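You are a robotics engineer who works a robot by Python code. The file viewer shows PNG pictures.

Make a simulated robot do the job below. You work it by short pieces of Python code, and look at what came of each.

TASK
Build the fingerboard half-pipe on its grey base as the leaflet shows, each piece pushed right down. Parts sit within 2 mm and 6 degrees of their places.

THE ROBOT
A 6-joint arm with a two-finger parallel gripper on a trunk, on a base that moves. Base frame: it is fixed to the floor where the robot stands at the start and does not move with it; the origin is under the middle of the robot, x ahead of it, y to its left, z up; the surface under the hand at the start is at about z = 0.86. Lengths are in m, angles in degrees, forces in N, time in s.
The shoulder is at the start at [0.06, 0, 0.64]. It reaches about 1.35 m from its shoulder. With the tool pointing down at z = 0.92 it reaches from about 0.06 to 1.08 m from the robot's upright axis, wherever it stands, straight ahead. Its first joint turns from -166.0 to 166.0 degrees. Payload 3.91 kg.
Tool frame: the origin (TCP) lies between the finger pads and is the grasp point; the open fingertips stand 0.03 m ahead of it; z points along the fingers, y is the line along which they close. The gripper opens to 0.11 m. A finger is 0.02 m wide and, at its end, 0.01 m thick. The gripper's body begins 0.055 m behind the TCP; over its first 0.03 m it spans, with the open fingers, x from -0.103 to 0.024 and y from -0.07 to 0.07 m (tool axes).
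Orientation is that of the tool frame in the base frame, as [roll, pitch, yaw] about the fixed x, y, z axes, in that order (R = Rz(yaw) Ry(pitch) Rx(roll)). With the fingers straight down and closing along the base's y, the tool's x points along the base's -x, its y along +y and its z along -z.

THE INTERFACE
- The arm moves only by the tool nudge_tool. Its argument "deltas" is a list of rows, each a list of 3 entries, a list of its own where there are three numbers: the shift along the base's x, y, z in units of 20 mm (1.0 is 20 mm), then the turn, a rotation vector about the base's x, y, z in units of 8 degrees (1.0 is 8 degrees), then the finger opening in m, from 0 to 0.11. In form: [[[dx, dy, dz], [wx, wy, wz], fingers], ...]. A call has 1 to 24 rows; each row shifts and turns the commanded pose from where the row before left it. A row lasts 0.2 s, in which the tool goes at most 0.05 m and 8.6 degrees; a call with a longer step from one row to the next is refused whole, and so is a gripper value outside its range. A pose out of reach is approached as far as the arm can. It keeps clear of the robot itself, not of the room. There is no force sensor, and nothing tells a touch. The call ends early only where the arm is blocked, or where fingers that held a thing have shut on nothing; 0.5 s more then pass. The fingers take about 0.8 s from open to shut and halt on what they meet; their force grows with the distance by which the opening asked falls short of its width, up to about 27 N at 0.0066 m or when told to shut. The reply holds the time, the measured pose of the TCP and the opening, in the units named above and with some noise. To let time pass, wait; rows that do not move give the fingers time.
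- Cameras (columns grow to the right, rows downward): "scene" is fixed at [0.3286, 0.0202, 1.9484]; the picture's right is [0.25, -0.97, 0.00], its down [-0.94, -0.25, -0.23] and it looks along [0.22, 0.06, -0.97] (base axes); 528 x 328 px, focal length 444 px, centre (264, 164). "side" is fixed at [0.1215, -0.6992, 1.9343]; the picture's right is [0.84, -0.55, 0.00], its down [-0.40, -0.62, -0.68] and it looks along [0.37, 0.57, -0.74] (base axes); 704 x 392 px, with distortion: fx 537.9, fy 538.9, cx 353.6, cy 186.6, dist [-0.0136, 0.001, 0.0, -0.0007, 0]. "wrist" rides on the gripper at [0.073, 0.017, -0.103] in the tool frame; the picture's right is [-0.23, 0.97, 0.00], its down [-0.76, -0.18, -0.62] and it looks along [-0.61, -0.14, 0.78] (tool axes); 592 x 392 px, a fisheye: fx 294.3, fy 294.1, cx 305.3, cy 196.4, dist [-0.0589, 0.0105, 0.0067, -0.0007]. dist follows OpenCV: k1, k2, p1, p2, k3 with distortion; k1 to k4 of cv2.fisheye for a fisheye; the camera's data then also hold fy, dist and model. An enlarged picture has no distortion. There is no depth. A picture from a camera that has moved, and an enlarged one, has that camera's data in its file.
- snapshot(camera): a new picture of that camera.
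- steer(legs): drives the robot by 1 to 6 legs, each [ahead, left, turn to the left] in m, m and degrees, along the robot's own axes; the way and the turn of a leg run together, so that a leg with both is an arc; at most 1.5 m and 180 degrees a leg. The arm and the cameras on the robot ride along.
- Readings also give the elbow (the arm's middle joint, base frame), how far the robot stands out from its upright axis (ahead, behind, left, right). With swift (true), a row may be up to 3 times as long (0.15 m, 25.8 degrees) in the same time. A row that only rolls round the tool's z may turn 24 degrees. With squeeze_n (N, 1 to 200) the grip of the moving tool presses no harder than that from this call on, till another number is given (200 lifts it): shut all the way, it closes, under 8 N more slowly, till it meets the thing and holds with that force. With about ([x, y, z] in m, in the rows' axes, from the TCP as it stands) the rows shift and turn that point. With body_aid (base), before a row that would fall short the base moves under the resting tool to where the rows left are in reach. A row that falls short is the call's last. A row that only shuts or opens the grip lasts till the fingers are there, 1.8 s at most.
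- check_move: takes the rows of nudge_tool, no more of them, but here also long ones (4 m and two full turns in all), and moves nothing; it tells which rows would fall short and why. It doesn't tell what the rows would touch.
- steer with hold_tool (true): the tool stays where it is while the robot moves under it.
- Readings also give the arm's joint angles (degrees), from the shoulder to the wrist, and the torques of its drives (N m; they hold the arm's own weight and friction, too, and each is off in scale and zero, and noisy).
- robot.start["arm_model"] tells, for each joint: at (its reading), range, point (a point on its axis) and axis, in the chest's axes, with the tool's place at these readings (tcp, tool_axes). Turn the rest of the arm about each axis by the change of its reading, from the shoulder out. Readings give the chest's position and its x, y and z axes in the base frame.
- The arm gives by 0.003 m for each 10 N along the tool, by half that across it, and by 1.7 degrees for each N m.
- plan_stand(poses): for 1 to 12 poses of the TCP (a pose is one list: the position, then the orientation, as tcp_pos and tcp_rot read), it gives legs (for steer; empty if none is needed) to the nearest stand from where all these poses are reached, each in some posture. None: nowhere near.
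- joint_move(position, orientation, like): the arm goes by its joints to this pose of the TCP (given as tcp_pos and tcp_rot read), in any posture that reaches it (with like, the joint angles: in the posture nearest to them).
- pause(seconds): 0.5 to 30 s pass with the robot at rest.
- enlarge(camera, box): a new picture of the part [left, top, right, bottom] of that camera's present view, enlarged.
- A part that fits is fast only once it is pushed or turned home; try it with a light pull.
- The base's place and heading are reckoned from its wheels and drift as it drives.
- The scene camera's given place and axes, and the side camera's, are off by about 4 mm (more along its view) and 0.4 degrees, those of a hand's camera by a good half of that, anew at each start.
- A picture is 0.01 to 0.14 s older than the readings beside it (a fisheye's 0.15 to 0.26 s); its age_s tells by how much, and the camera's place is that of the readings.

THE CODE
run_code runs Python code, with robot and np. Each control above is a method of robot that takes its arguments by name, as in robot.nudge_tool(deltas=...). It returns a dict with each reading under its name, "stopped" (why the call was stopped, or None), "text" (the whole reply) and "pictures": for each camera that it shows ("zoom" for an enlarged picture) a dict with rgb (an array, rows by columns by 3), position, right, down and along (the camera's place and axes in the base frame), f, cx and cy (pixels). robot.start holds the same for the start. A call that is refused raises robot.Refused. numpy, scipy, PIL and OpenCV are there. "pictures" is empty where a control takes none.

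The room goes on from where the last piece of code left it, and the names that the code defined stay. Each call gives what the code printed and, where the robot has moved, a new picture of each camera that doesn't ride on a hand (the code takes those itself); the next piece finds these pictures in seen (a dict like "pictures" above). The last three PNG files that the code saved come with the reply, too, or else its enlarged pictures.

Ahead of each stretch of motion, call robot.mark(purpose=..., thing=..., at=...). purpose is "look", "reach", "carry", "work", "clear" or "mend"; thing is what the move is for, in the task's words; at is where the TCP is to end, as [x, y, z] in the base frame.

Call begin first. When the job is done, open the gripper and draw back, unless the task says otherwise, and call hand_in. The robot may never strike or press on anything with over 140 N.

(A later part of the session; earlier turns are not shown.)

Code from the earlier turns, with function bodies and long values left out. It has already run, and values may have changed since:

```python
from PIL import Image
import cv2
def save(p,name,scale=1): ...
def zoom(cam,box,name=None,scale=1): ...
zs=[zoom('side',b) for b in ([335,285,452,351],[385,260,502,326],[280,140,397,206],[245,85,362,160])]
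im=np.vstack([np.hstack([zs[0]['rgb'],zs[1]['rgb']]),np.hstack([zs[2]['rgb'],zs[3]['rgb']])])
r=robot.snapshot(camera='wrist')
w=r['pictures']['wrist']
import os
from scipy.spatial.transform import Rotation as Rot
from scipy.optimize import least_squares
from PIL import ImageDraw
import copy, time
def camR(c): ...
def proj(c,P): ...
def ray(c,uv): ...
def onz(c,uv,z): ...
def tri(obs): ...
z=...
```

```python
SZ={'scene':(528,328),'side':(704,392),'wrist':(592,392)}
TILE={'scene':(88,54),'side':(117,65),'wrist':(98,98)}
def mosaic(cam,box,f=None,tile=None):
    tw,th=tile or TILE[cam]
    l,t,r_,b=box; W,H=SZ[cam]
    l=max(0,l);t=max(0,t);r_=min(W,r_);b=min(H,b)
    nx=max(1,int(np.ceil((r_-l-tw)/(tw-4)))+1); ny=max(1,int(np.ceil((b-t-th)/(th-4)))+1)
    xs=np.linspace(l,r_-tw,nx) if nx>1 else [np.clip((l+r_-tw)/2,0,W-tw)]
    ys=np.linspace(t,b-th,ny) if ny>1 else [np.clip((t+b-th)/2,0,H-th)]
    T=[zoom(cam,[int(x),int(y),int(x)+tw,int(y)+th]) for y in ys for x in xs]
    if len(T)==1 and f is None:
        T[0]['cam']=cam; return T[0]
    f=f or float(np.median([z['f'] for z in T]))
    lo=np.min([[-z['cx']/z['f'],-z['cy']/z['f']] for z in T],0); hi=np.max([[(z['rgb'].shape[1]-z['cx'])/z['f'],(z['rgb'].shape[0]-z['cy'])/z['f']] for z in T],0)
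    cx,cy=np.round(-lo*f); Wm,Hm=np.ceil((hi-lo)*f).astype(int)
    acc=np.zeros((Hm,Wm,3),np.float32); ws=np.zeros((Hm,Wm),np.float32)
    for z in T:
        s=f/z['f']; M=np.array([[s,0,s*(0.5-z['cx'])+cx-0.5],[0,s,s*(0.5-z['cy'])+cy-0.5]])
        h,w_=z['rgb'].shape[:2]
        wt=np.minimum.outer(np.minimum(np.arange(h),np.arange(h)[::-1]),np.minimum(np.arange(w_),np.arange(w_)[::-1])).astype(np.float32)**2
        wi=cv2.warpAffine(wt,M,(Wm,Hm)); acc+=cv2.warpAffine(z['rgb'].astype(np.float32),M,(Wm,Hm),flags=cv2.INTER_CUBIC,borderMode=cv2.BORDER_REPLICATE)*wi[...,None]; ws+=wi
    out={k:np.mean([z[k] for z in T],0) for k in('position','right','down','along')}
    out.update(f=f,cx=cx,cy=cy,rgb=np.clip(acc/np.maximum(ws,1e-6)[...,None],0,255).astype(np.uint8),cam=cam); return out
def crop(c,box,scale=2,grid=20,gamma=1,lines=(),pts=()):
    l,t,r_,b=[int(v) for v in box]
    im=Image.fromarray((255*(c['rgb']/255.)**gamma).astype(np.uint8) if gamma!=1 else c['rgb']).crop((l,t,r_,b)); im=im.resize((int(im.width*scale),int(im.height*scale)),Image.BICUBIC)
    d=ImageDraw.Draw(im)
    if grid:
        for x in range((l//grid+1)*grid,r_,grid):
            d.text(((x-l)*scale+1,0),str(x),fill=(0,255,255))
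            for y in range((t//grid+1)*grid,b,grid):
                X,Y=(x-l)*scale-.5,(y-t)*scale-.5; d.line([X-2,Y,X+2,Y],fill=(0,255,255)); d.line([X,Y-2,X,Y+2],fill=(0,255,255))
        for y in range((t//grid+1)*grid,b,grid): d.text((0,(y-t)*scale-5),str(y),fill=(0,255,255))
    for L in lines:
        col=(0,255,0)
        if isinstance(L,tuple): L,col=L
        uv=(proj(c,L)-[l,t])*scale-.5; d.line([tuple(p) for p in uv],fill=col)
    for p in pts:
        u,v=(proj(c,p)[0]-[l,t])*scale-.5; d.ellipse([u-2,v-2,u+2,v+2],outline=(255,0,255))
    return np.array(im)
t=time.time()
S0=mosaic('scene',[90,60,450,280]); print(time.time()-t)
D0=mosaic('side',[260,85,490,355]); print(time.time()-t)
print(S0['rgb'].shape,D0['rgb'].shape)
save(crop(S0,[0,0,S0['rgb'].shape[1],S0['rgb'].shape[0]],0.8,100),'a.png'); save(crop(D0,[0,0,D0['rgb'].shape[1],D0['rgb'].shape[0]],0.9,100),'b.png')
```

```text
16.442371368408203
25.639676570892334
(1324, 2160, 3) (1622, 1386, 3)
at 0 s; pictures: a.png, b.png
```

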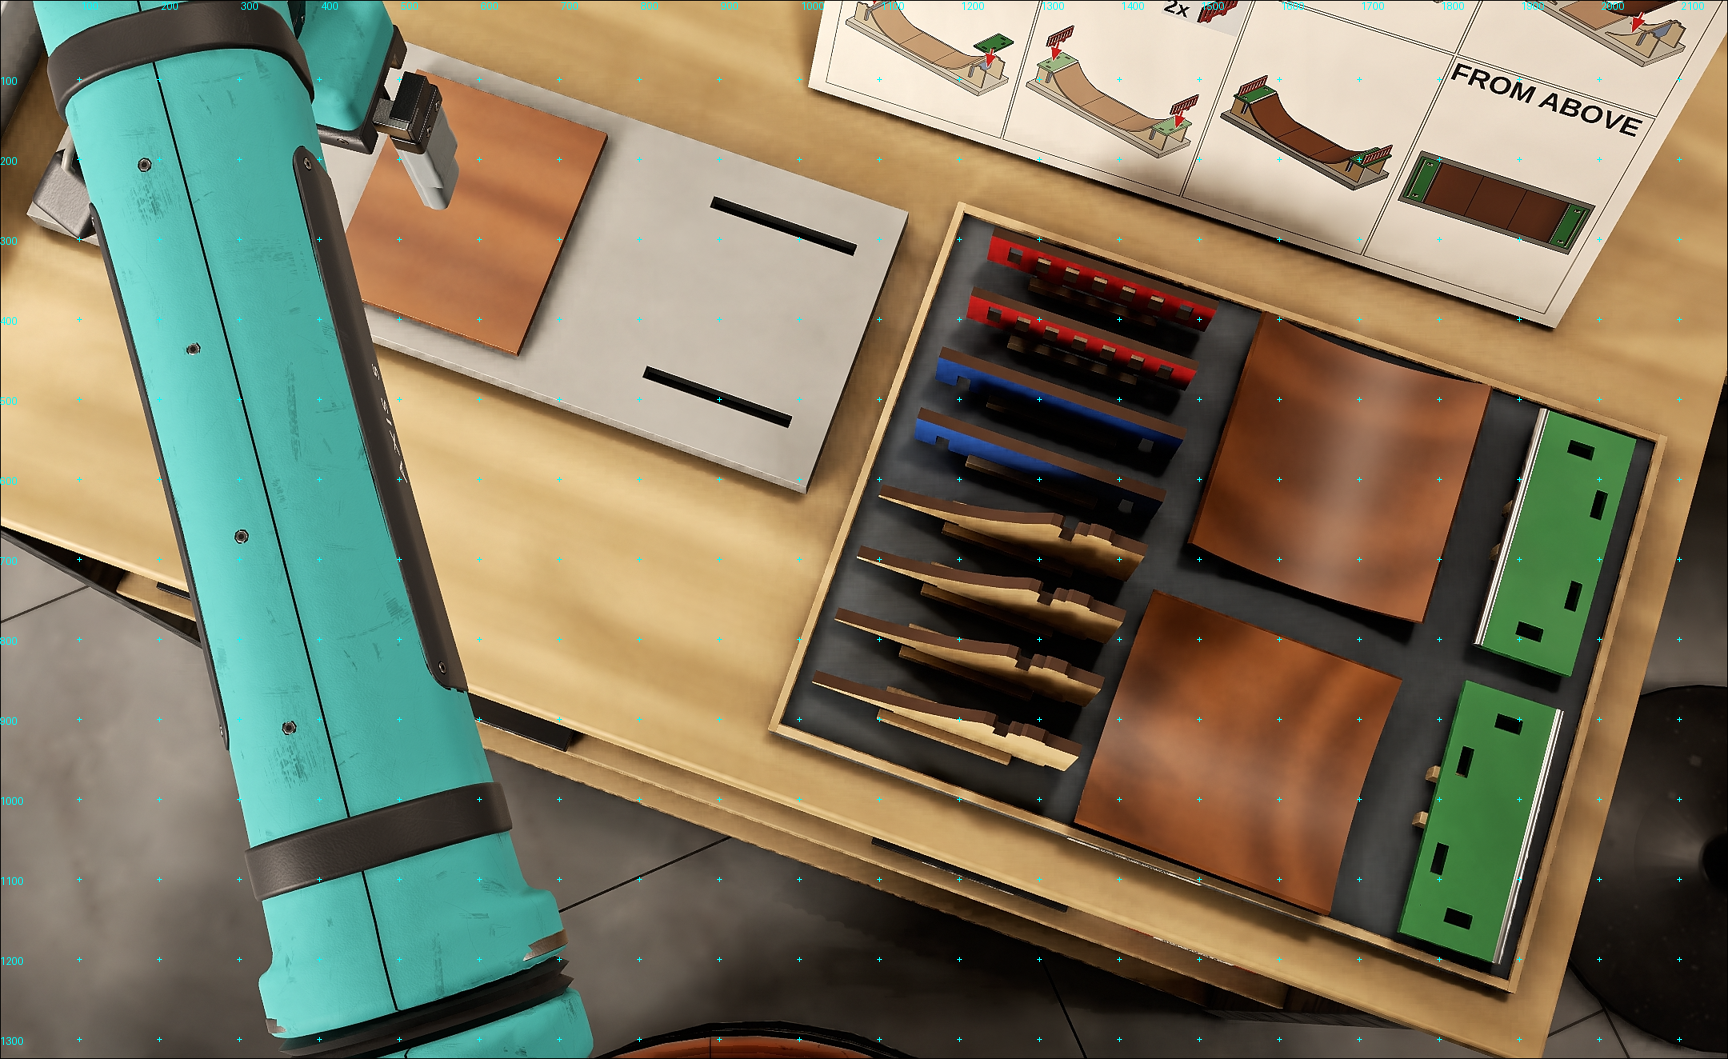

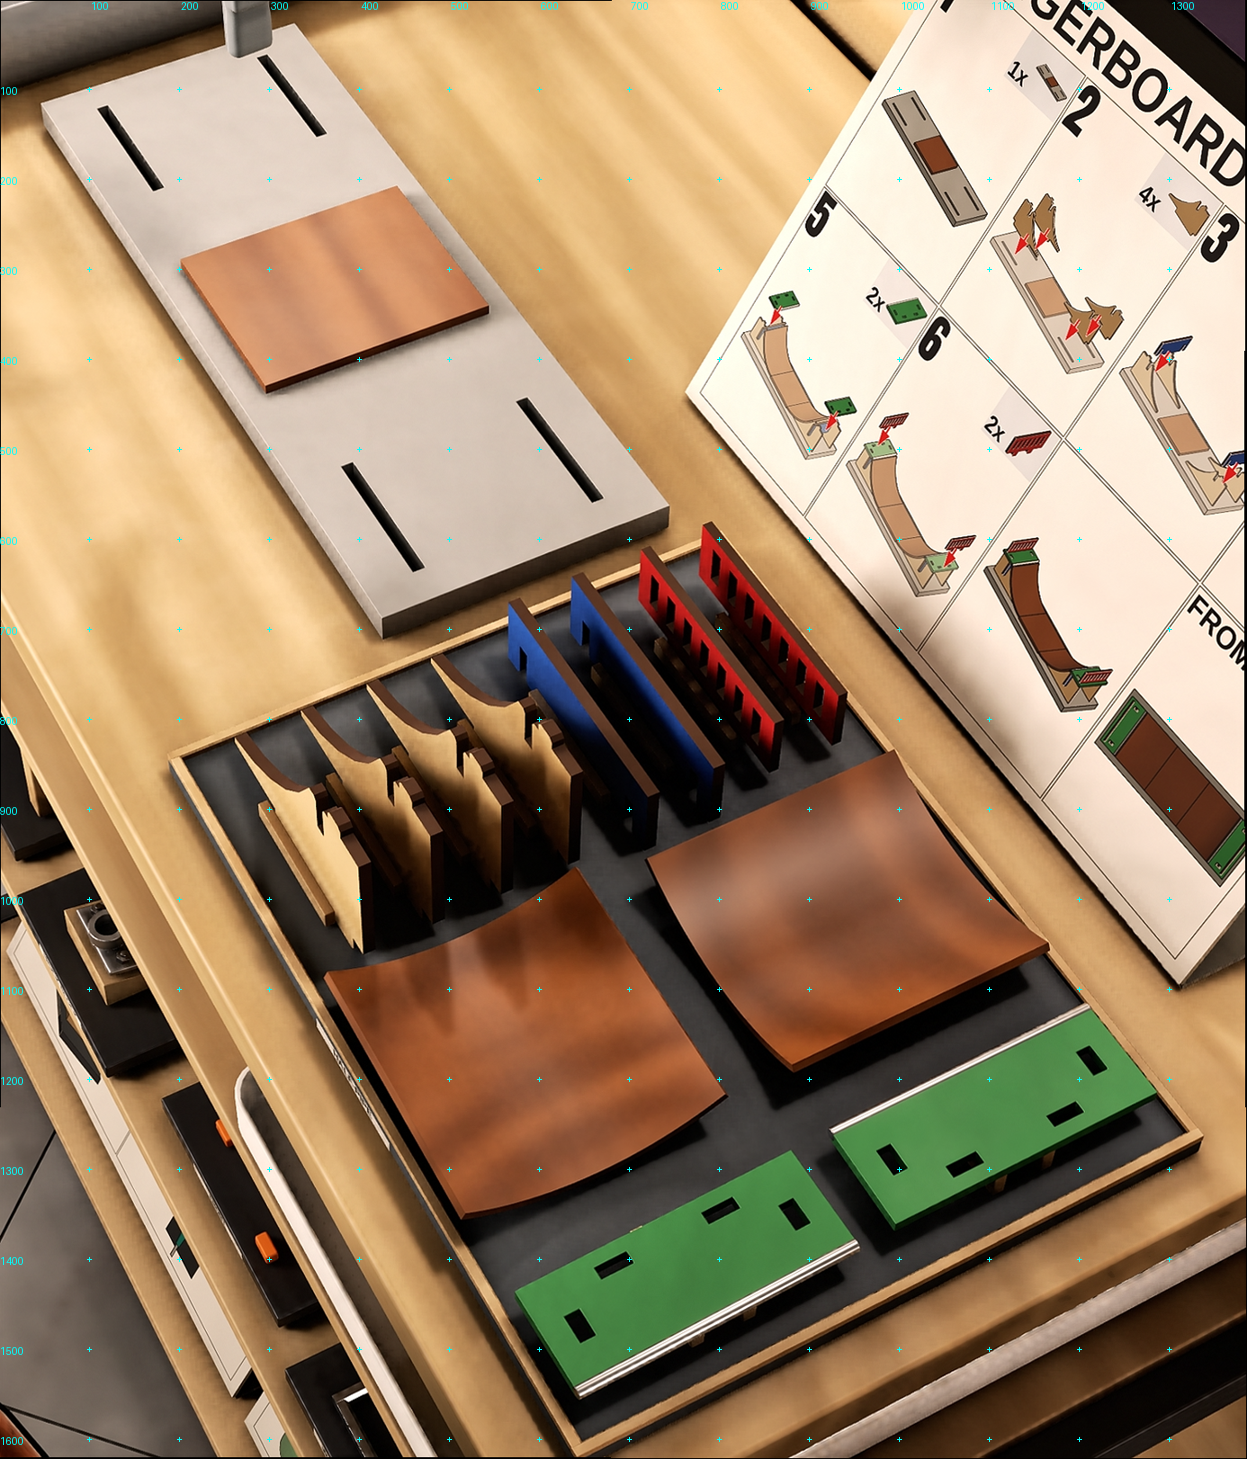

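```python
# pixel picks in displayed pictures (scene/0.8, side/0.9)
PK={
'baseR_far':((908,212),(668.5,507)),'baseR_near':((805,488),(383,618.5)),
'flatR_far':((607.5,133),(489,307)),'flatR_near':((517.5,353.5),(266,386)),
'slotRF_a':((715,197),(528,398)),'slotRF_c':((853,255),(592,502.5)),
'slotRN_a':((647,366),(352,462.5)),'slotRN_c':((789,428),(413,572)),
'tray_nl':((768,729),(169,759)),'tray_fr':((1667,437),(1202,1136)),'tray_nr':((1519,991),(580,1455)),
'sA_fl':((1153,590),(577,868)),'sA_fr':((1400,680),(726,1096)),'sA_nl':((1075,820),(327,972)),'sA_nr':((1329,911),(464,1215)),
'sB_fl':((1261,312),(893,751)),'sB_fr':((1490,386),(1048,944)),'sB_nl':((1188,541),(647,859)),'sB_nr':((1421,621),(793,1064)),
'dA_fl':((1464,681),(791,1150.5)),'dA_nl':((1402,931),(516,1292)),
'dB_fr':((1636,438),(1157,1089)),'dB_nr':((1572,673),(895,1224)),
'rail2_l':((993,228),(711,522)),'rail2_r':((1215,310),(837,696)),
'rail1_l':((973,288),(648,548)),'rail1_r':((1196,372),(773,725)),
'br2_l':((941,348),(582,573)),'br2_r':((1184,439),(714,771)),
'br1_l':((920,408),(518,599)),'br1_r':((1163,501),(648,798)),
'rib1_back':((1078,757),(360,866)),'rib1_tip':((812,682),(235,738)),
'rib4_back':((1143,555),(571,776)),'rib4_tip':((879,495),(431,660)),
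'leaf_l':((809,87),(686,393)),'leaf_r':((1554,327),(1179,985))}
PT={}
for k,(a,b) in PK.items():
    P,e=tri([(S0,np.array(a)/0.8),(D0,np.array(b)/0.9)]); PT[k]=P; print(k,P,np.round(e[0]*2000,1))
W0=mosaic('wrist',[0,10,480,215],f=1200)
print(W0['rgb'].shape)
```

```text
baseR_far [0.7318 0.0875 0.8867] 5.9
baseR_near [0.5737 0.1015 0.8871] 4.2
flatR_far [0.7318 0.2519 0.894 ] 5.8
flatR_near [0.6028 0.2628 0.8953] 5.1
slotRF_a [0.7139 0.188  0.889 ] 4.8
slotRF_c [0.7007 0.1094 0.8883] 5.7
slotRN_a [0.6148 0.1974 0.8889] 5.6
slotRN_c [0.6013 0.1176 0.8891] 5.4
tray_nl [0.45   0.0883 0.878 ] 5.2
tray_fr [ 0.7138 -0.3227  0.8807] 5.8
tray_nr [ 0.4184 -0.2989  0.8826] 5.8
sA_fl [ 0.5629 -0.081   0.9031] 5.1
sA_fr [ 0.5502 -0.2093  0.9013] 4.7
sA_nl [ 0.4424 -0.0693  0.9046] 4.2
sA_nr [ 0.4305 -0.1976  0.9024] 5.8
sB_fl [ 0.7204 -0.1031  0.9006] 4.2
sB_fr [ 0.7099 -0.2239  0.9028] 5.2
sB_nl [ 0.5922 -0.0926  0.9013] 5.1
sB_nr [ 0.5814 -0.2131  0.9038] 4.6
dA_fl [ 0.5594 -0.2416  0.8952] 4.0
dA_nl [ 0.4308 -0.2348  0.8972] 5.5
dB_fr [ 0.7033 -0.3021  0.8981] 5.2
dB_nr [ 0.5752 -0.292   0.8966] 7.0
rail2_l [0.7212 0.041  0.9232] 4.5
rail2_r [ 0.7064 -0.0775  0.9235] 5.4
rail1_l [0.6868 0.0433 0.9235] 5.4
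rail1_r [ 0.6721 -0.0753  0.9234] 5.4
br2_l [0.6542 0.0514 0.9177] 4.5
br2_r [ 0.6387 -0.0777  0.9159] 5.9
br1_l [0.6205 0.0541 0.9177] 5.5
br1_r [ 0.6049 -0.0745  0.9166] 5.4
rib1_back [ 0.4662 -0.06    0.9517] 3.8
rib1_tip [0.4768 0.0722 0.892 ] 4.8
rib4_back [ 0.5675 -0.0679  0.951 ] 5.0
rib4_tip [0.5781 0.0639 0.891 ] 5.6
leaf_l [0.7926 0.1577 0.8757] 5.2
leaf_r [ 0.7613 -0.2577  0.8725] 5.7
(2759, 3622, 3)
at 0 s; pictures: 085_zoom.png, 086_zoom.png, 087_zoom.png
```

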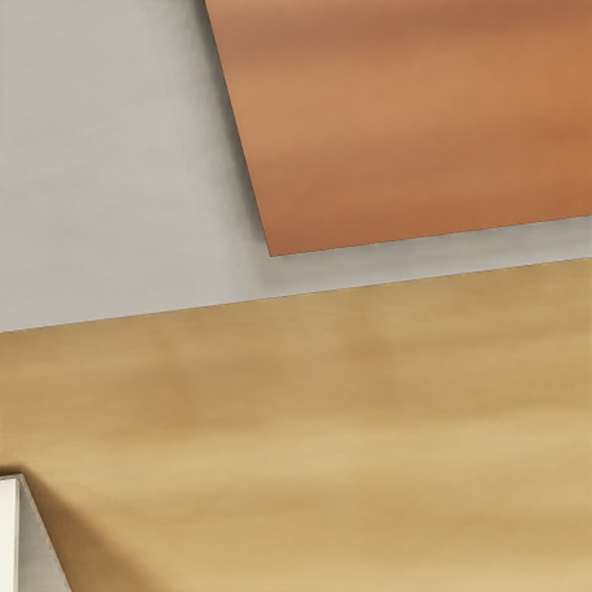

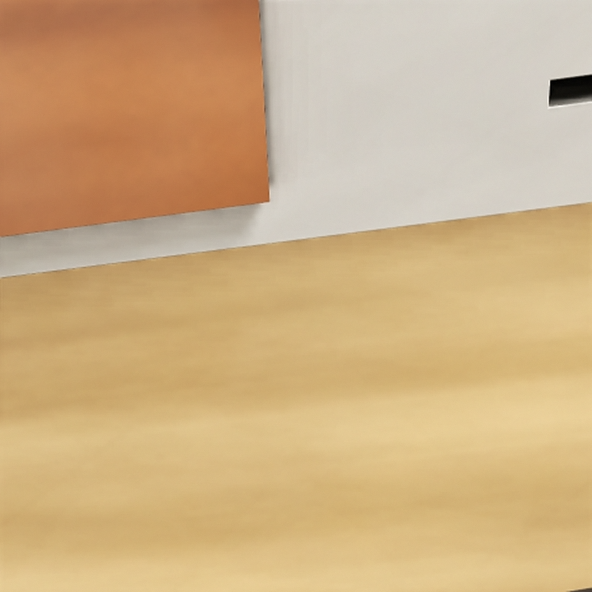

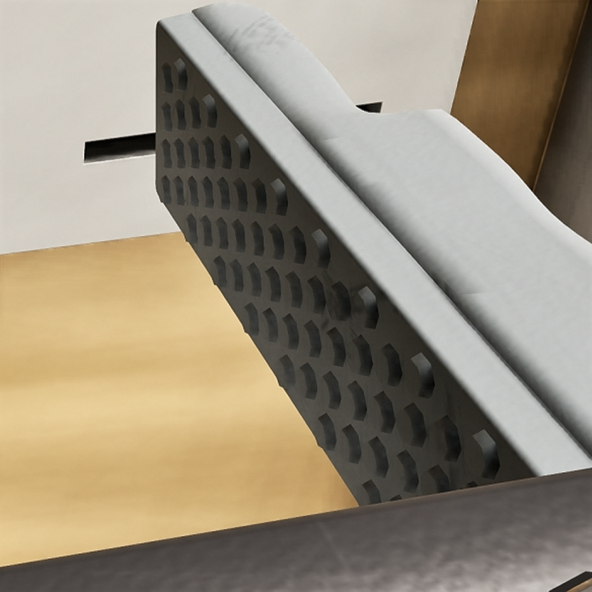

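```python
print(W0['cx'],W0['cy'],W0['position'])
save(crop(W0,[0,0,W0['rgb'].shape[1],W0['rgb'].shape[0]],0.45,200),'a.png')
r=robot.snapshot(camera='wrist'); print(r.keys())
for i in range(4):
    w=robot.snapshot(camera='wrist')['pictures']['wrist']; print(w['position'],w['right'],w['down'],w['along'])
print(robot.start['tcp_pos'],robot.start['tcp_rot'])
print(robot.check_move(deltas=[[[0,-2,0],[0,0,1],0.03]]))
```

```text
2573.0 2573.0 [0.5353 0.348  1.227 ]
dict_keys(['stopped', 'text', 'taken', 'pictures'])
[0.5353 0.348  1.227 ] [ 0.2266  0.974  -0.    ] [ 0.7622 -0.1774  0.6225] [ 0.6063 -0.141  -0.7826]
[0.5353 0.348  1.227 ] [ 0.2266  0.974  -0.    ] [ 0.7622 -0.1774  0.6225] [ 0.6063 -0.141  -0.7826]
[0.5353 0.348  1.227 ] [ 0.2266  0.974  -0.    ] [ 0.7622 -0.1774  0.6225] [ 0.6063 -0.141  -0.7826]
[0.5353 0.348  1.227 ] [ 0.2266  0.974  -0.    ] [ 0.7622 -0.1774  0.6225] [ 0.6063 -0.141  -0.7826]
[0.6088, 0.3293, 1.1256] [-179.9, -0.1, 180.0]
{'stopped': None, 'text': 'every row is in reach', 'every row is in reach': '', 'pictures': {}}
at 0 s; pictures: scene, side, a.png
```

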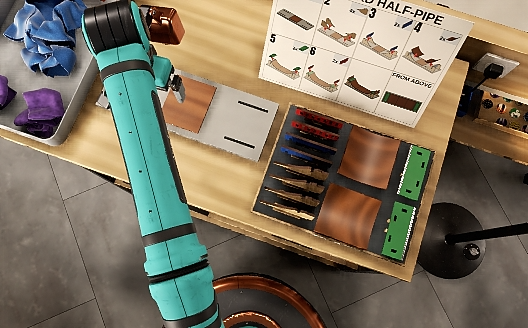

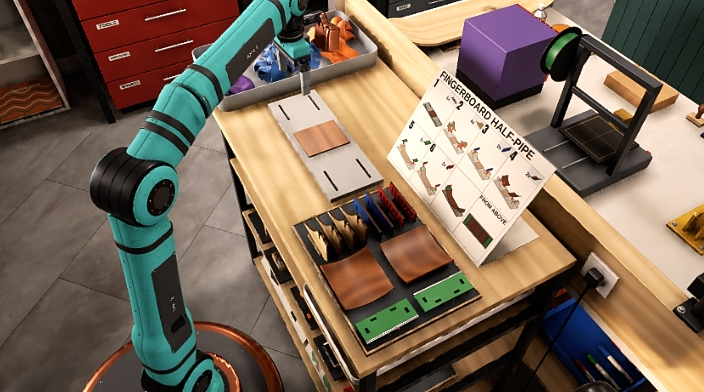

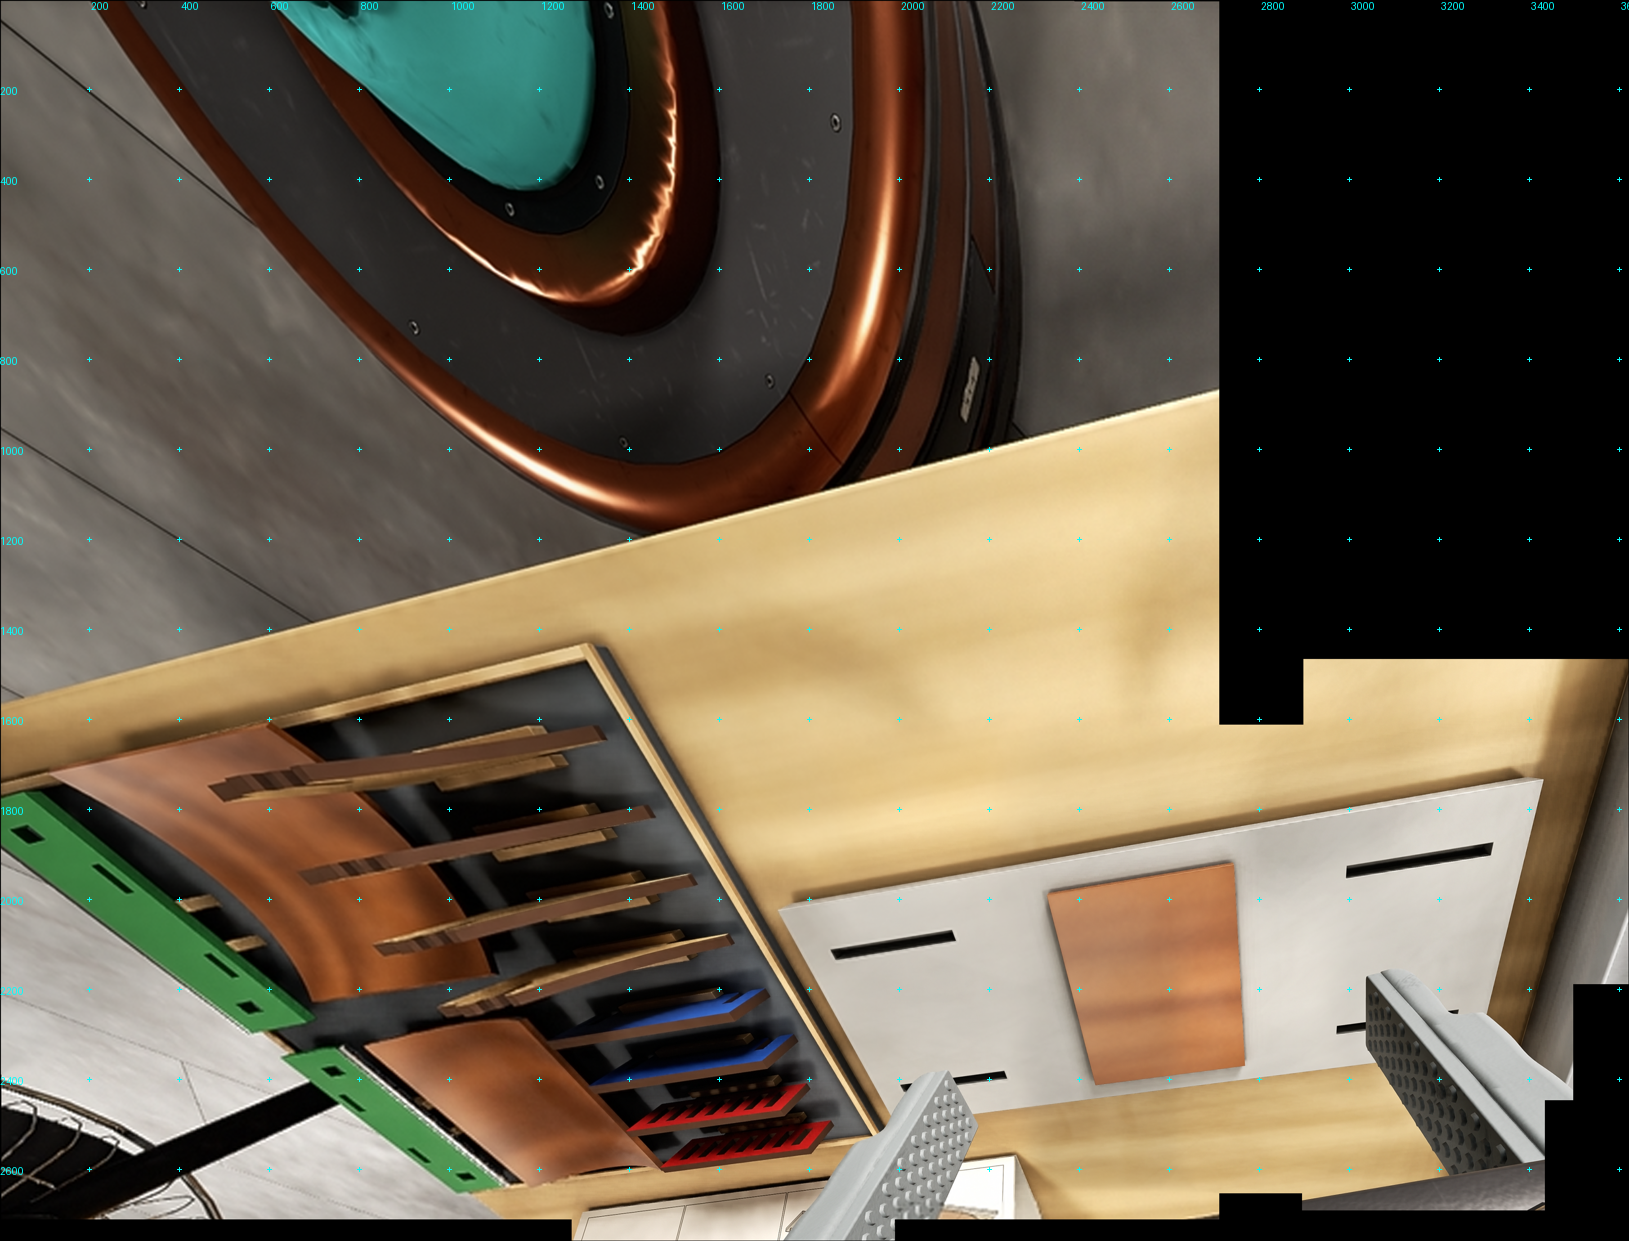

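```python
from scipy.ndimage import map_coordinates, gaussian_filter
def Rz(a): return Rot.from_euler('z',a,degrees=True).as_matrix()
RT0=np.diag([-1.,1,-1])
MR=RT0.T@camR(W0)      # nominal camera axes in tool frame
MP=np.array([0.07305,0.0170,-0.103])
def toolpose(c):
    R=camR(c)@MR.T; return c['position']-R@MP,R
CAL={k:np.zeros(6) for k in SZ}
def cc(c,cal=None):
    d=(cal or CAL)[c['cam']]; R=camR(c); R2=R@Rot.from_rotvec(d[3:]).as_matrix()
    o=dict(c); o.update(position=c['position']+R@d[:3],right=R2[:,0],down=R2[:,1],along=R2[:,2]); return o
PW={'baseR_near':(778,910),'flatR_near':(1047,892.5),'flatR_far':(1095,1084.5),'flatL_near':(1234.5,863),'flatL_far':(1245,1065.5),'baseL_near':(1543,780),
'slotRN_a':(956,940),'slotRN_c':(831,949.5),'slotRF_a':(1007,1078),'slotRF_c':(900.5,1085),'slotLN_a':(1492,854),'slotLN_c':(1346.5,866.5),'slotLF_c':(1337,1026),'tray_nl':(590,644),'sA_fl':(494,974),'sA_fr':(312,1001),'sB_nl':(525,1019),'rail2_l':(833,1130),'rail1_l':(809,1092),'rib1_tip':(599,726),'rib4_tip':(728,934)}
PD={'flatL_near':(181,259),'flatL_far':(397,186),'baseL_near':(41,104),'slotLN_a':(108,106),'slotLN_c':(153,190.5),'slotLF_c':(316,136)}
obs=[]
for k,(a,b) in PK.items(): obs+=[(k,S0,np.array(a)/0.8),(k,D0,np.array(b)/0.9)]
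for k,a in PD.items(): obs+=[(k,D0,np.array(a)/0.9)]
for k,a in PW.items(): obs+=[(k,W0,np.array(a)/0.45)]
names=sorted({o[0] for o in obs})
X0=np.array([tri([(c,uv) for n,c,uv in obs if n==k])[0] for k in names])
SIG={'scene':np.r_[.003,.003,.006,np.radians([.3]*3)],'side':np.r_[.003,.003,.006,np.radians([.3]*3)],'wrist':np.r_[.0015,.0015,.003,np.radians([.17]*3)]}
def res(x):
    cal={k:x[6*i:6*i+6] for i,k in enumerate(SZ)}; X=dict(zip(names,x[18:].reshape(-1,3)))
    cs={id(c):cc(c,cal) for c in (S0,D0,W0)}; r=[]
    for c in (S0,D0,W0):
        o=[q for q in obs if q[1] is c]
        r.append((proj(cs[id(c)],[X[q[0]] for q in o])-[q[2] for q in o]).ravel()/(2.5 if c is W0 else 1))
    for k in SZ: r.append(cal[k]/SIG[k])
    zz=np.array([X[k][2] for k in names if k.startswith('slot')]); r.append((zz-zz.mean())/0.0001)
    zz=np.array([X[k][2] for k in names if k.startswith('flat')]); r.append((zz-zz.mean())/0.0001)
    zz=np.array([X[k][2] for k in names if k.startswith('tray')]); r.append((zz-zz.mean())/0.0001)
    return np.concatenate(r)
s=least_squares(res,np.r_[np.zeros(18),X0.ravel()],x_scale=1e-3,loss='soft_l1',f_scale=2)
for i,k in enumerate(SZ): CAL[k]=s.x[6*i:6*i+6]; print(k,CAL[k][:3]*1000,np.degrees(CAL[k][3:]))
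PT=dict(zip(names,s.x[18:].reshape(-1,3)))
for k in names: print(k,PT[k])
print(np.sqrt(np.mean(s.fun**2)))
p,R=toolpose(W0); print(p)
def finger_lines(p,R,wd):
    L=[]
    for sg in (-1,1):
        L.append(np.array([[-.01,sg*wd/2,-.02],[-.01,sg*wd/2,.03],[.01,sg*wd/2,.03],[.01,sg*wd/2,-.02]])@R.T+p)
        L.append(np.array([[-.01,sg*wd/2,.03],[-.01,sg*(wd/2+.01),.03],[.01,sg*(wd/2+.01),.03],[.01,sg*wd/2,.03]])@R.T+p)
    return L
FL=finger_lines(p,R,0.11)
save(crop(cc(W0),[1700,2100,3600,2760],0.9,100,lines=FL),'a.png')
Dh0=mosaic('side',[245,35,362,100])
save(np.hstack([crop(cc(S0),[430,60,630,290],4,50,lines=FL),crop(cc(Dh0),[200,20,440,388],2.5,50,lines=FL)]),'b.png')
```

```text
scene [-3.2521  2.2014  2.6287] [-0.3426 -0.1834 -0.2231]
side [ 0.9424  2.1522 -0.3625] [-0.162  -0.2039 -0.1482]
wrist [ 0.0289  0.9318 -0.2445] [-0.1817  0.1272  0.3608]
baseL_near [0.6061 0.5459 0.8757]
baseR_far [0.7279 0.0926 0.874 ]
baseR_near [0.5682 0.1055 0.876 ]
br1_l [0.616  0.0584 0.9058]
br1_r [ 0.6008 -0.0712  0.905 ]
br2_l [0.6499 0.0558 0.9058]
br2_r [ 0.6348 -0.0742  0.9042]
dA_fl [ 0.5557 -0.2397  0.8838]
dA_nl [ 0.4261 -0.2334  0.8863]
dB_fr [ 0.7009 -0.2999  0.886 ]
dB_nr [ 0.5716 -0.2904  0.8851]
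flatL_far [0.7362 0.3669 0.8828]
flatL_near [0.6065 0.3783 0.8828]
flatR_far [0.7266 0.2575 0.8828]
flatR_near [0.597  0.2687 0.8828]
leaf_l [0.7887 0.1636 0.8625]
leaf_r [ 0.759  -0.255   0.8599]
rail1_l [0.6864 0.0526 0.8997]
rail1_r [ 0.6685 -0.0717  0.9115]
rail2_l [0.7207 0.0488 0.901 ]
rail2_r [ 0.703  -0.0738  0.9115]
rib1_back [ 0.4611 -0.0572  0.9411]
rib1_tip [0.4716 0.0766 0.879 ]
rib4_back [ 0.5632 -0.0647  0.9399]
rib4_tip [0.5731 0.0681 0.8792]
sA_fl [ 0.5583 -0.0781  0.8924]
sA_fr [ 0.5456 -0.2077  0.892 ]
sA_nl [ 0.437  -0.0667  0.8937]
sA_nr [ 0.4256 -0.196   0.8915]
sB_fl [ 0.7172 -0.0994  0.8883]
sB_fr [ 0.7072 -0.2212  0.8908]
sB_nl [ 0.5875 -0.0898  0.8908]
sB_nr [ 0.5777 -0.2109  0.8923]
slotLF_c [0.7237 0.4344 0.8767]
slotLN_a [0.637  0.5233 0.8767]
slotLN_c [0.6239 0.4425 0.8767]
slotRF_a [0.7092 0.1936 0.8767]
slotRF_c [0.6962 0.1142 0.8767]
slotRN_a [0.6095 0.2026 0.8767]
slotRN_c [0.5964 0.1224 0.8767]
tray_fr [ 0.7112 -0.3207  0.8691]
tray_nl [0.4436 0.0914 0.8691]
tray_nr [ 0.4141 -0.2977  0.8691]
1.8845682434665605
[0.6084 0.331  1.124 ]
at 0 s; pictures: a.png, b.png
```

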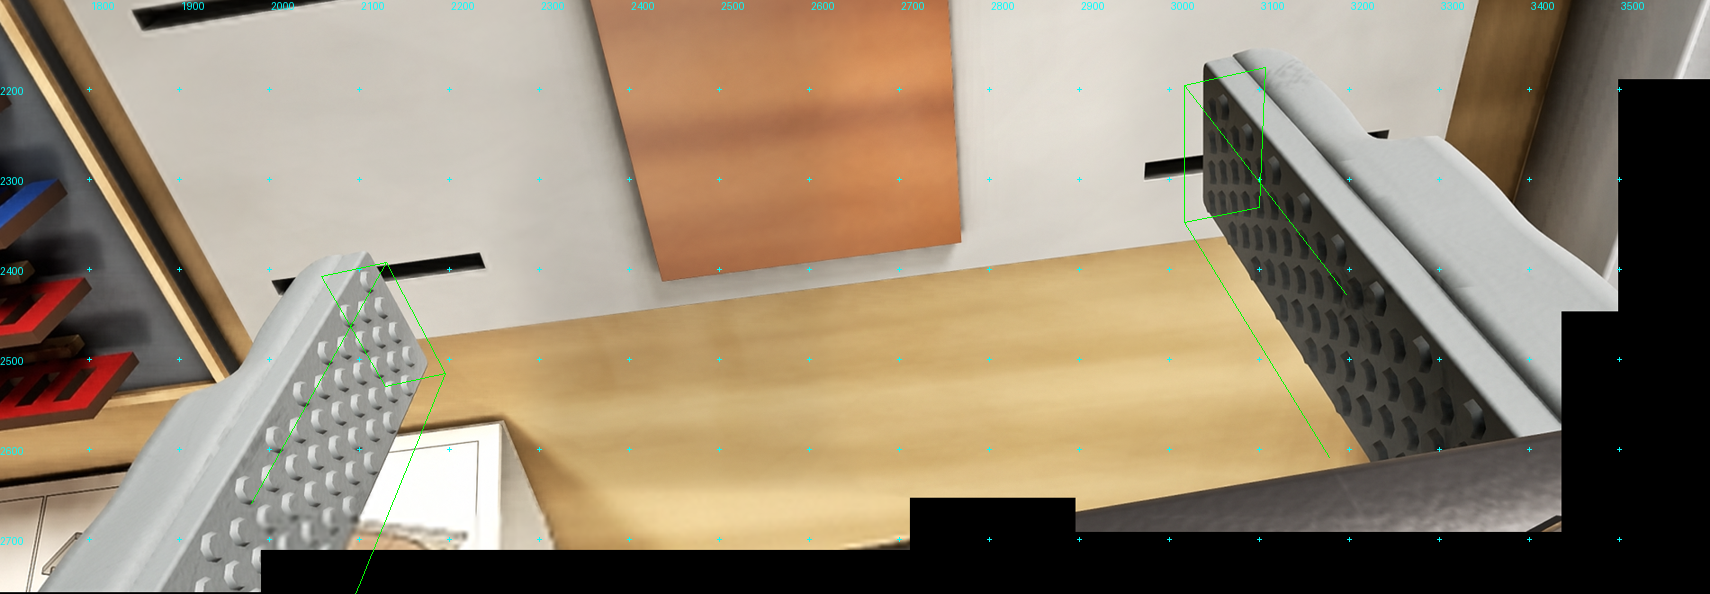

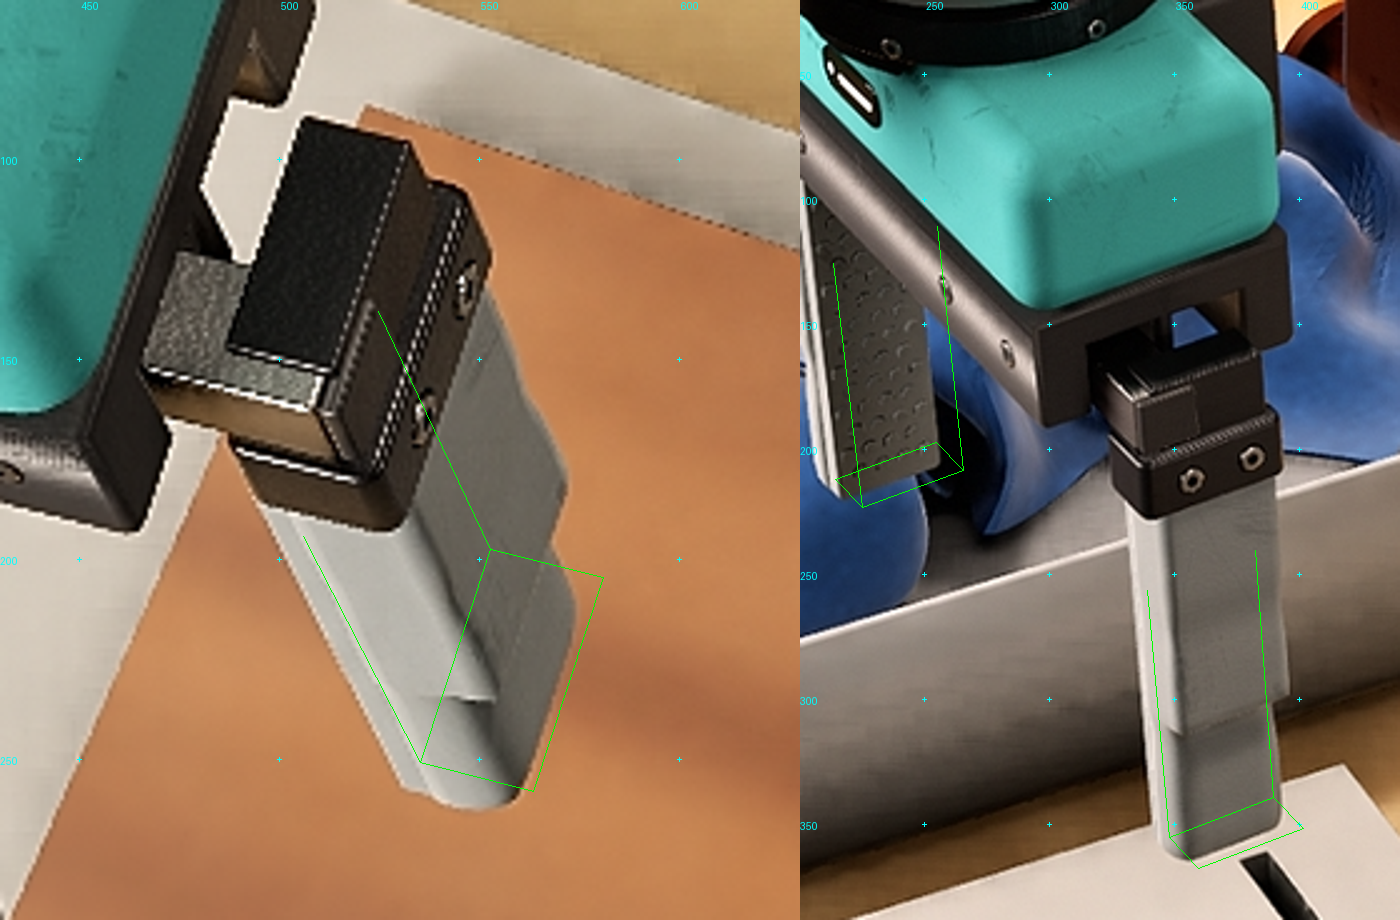

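```python
obs=[o for o in obs if not (o[1] is W0 and o[0] in('rail2_l','rail1_l'))]
s=least_squares(res,s.x,x_scale=1e-3,loss='soft_l1',f_scale=2)
for i,k in enumerate(SZ): CAL[k]=s.x[6*i:6*i+6]; print(k,CAL[k][:3]*1000,np.degrees(CAL[k][3:]))
PT=dict(zip(names,s.x[18:].reshape(-1,3))); print(np.sqrt(np.mean(s.fun**2)))
for k in names: print(k,PT[k],end='; ')
def ortho(c,O,U,V,ur,vr,res=0.0001,grid=0.01,gamma=1):
    us=np.arange(ur[0],ur[1],res)+res/2; vs=np.arange(vr[1],vr[0],-res)-res/2
    uu,vv=np.meshgrid(us,vs); P=np.asarray(O)+uu[...,None]*np.asarray(U)+vv[...,None]*np.asarray(V)
    uv=(proj(c,P.reshape(-1,3))-.5).reshape(*uu.shape,2).astype(np.float32)
    im=cv2.remap(c['rgb'],uv[...,0],uv[...,1],cv2.INTER_CUBIC)
    if gamma!=1: im=(255*(im/255.)**gamma).astype(np.uint8)
    im=Image.fromarray(im); d=ImageDraw.Draw(im)
    if grid:
        for u in np.arange(np.ceil(ur[0]/grid)*grid,ur[1],grid):
            X=(u-ur[0])/res-.5; d.text((X+1,0),'%d'%round(u*1000),fill=(0,255,255))
            for v in np.arange(np.ceil(vr[0]/grid)*grid,vr[1],grid):
                Y=(vr[1]-v)/res-.5; d.line([X-3,Y,X+3,Y],fill=(0,255,255)); d.line([X,Y-3,X,Y+3],fill=(0,255,255))
        for v in np.arange(np.ceil(vr[0]/grid)*grid,vr[1],grid): d.text((0,(vr[1]-v)/res-5),'%d'%round(v*1000),fill=(0,255,255))
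    return np.array(im)
U=PT['rib1_back']-PT['rib1_tip'];U[2]=0;U/=np.linalg.norm(U); O=np.r_[PT['rib1_tip'][:2],0.86]; print(np.degrees(np.arctan2(U[1],U[0])))
save(ortho(cc(D0),O,U,[0,0,1],(-.01,.145),(-.005,.095),gamma=.7),'a.png')
save(ortho(cc(S0),O,U,[0,0,1],(-.01,.145),(-.005,.095),gamma=.7),'b.png')
zs=[zoom('scene',b) for b in ([348,5,372,20],[388,15,412,30],[434,28,458,43],[290,38,314,53],[330,51,354,66],[318,15,342,33])]
save(np.vstack([np.hstack([z['rgb'] for z in zs[:3]]),np.hstack([z['rgb'] for z in zs[3:]])]),'c.png')
```

```text
scene [-2.8602  3.0426  2.6767] [-0.3164 -0.2113 -0.2797]
side [ 0.0287  2.7032 -0.0894] [-0.1325 -0.1896 -0.2569]
wrist [0.1517 1.3573 0.21  ] [0.0347 0.1508 0.2997]
0.6833909758139162
baseL_near [0.6051 0.5459 0.8758]; baseR_far [0.7273 0.0928 0.8747]; baseR_near [0.5678 0.1057 0.876 ]; br1_l [0.6154 0.0584 0.9064]; br1_r [ 0.6004 -0.071   0.9055]; br2_l [0.6493 0.0559 0.9064]; br2_r [ 0.6344 -0.0741  0.9048]; dA_fl [ 0.5556 -0.2395  0.8843]; dA_nl [ 0.426  -0.2333  0.8866]; dB_fr [ 0.7007 -0.2995  0.8867]; dB_nr [ 0.5716 -0.2901  0.8856]; flatL_far [0.7353 0.3673 0.8829]; flatL_near [0.6057 0.3785 0.8829]; flatR_far [0.726  0.2579 0.8829]; flatR_near [0.5963 0.2688 0.8829]; leaf_l [0.788  0.1638 0.8633]; leaf_r [ 0.7588 -0.2545  0.8607]; rail1_l [0.6822 0.048  0.9121]; rail1_r [ 0.6681 -0.0715  0.9122]; rail2_l [0.7168 0.0459 0.9117]; rail2_r [ 0.7025 -0.0735  0.9122]; rib1_back [ 0.4608 -0.0572  0.9414]; rib1_tip [0.4712 0.0766 0.8791]; rib4_back [ 0.5628 -0.0646  0.9404]; rib4_tip [0.5728 0.0683 0.8792]; sA_fl [ 0.5581 -0.0779  0.8923]; sA_fr [ 0.5456 -0.2073  0.8919]; sA_nl [ 0.4368 -0.0667  0.894 ]; sA_nr [ 0.4255 -0.1959  0.8918]; sB_fl [ 0.7168 -0.0991  0.8891]; sB_fr [ 0.7069 -0.2208  0.8915]; sB_nl [ 0.5874 -0.0895  0.8908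]; sB_nr [ 0.5775 -0.2107  0.8929]; slotLF_c [0.7228 0.4347 0.8768]; slotLN_a [0.636  0.5234 0.8768]; slotLN_c [0.623  0.4427 0.8768]; slotRF_a [0.7087 0.1939 0.8768]; slotRF_c [0.6957 0.1146 0.8768]; slotRN_a [0.6089 0.2028 0.8768]; slotRN_c [0.5959 0.1226 0.8768]; tray_fr [ 0.7112 -0.3203  0.8694]; tray_nl [0.4432 0.0913 0.8694]; tray_nr [ 0.4141 -0.2976  0.8694]; -94.47627776093492
at 0 s; pictures: a.png, b.png, c.png
```

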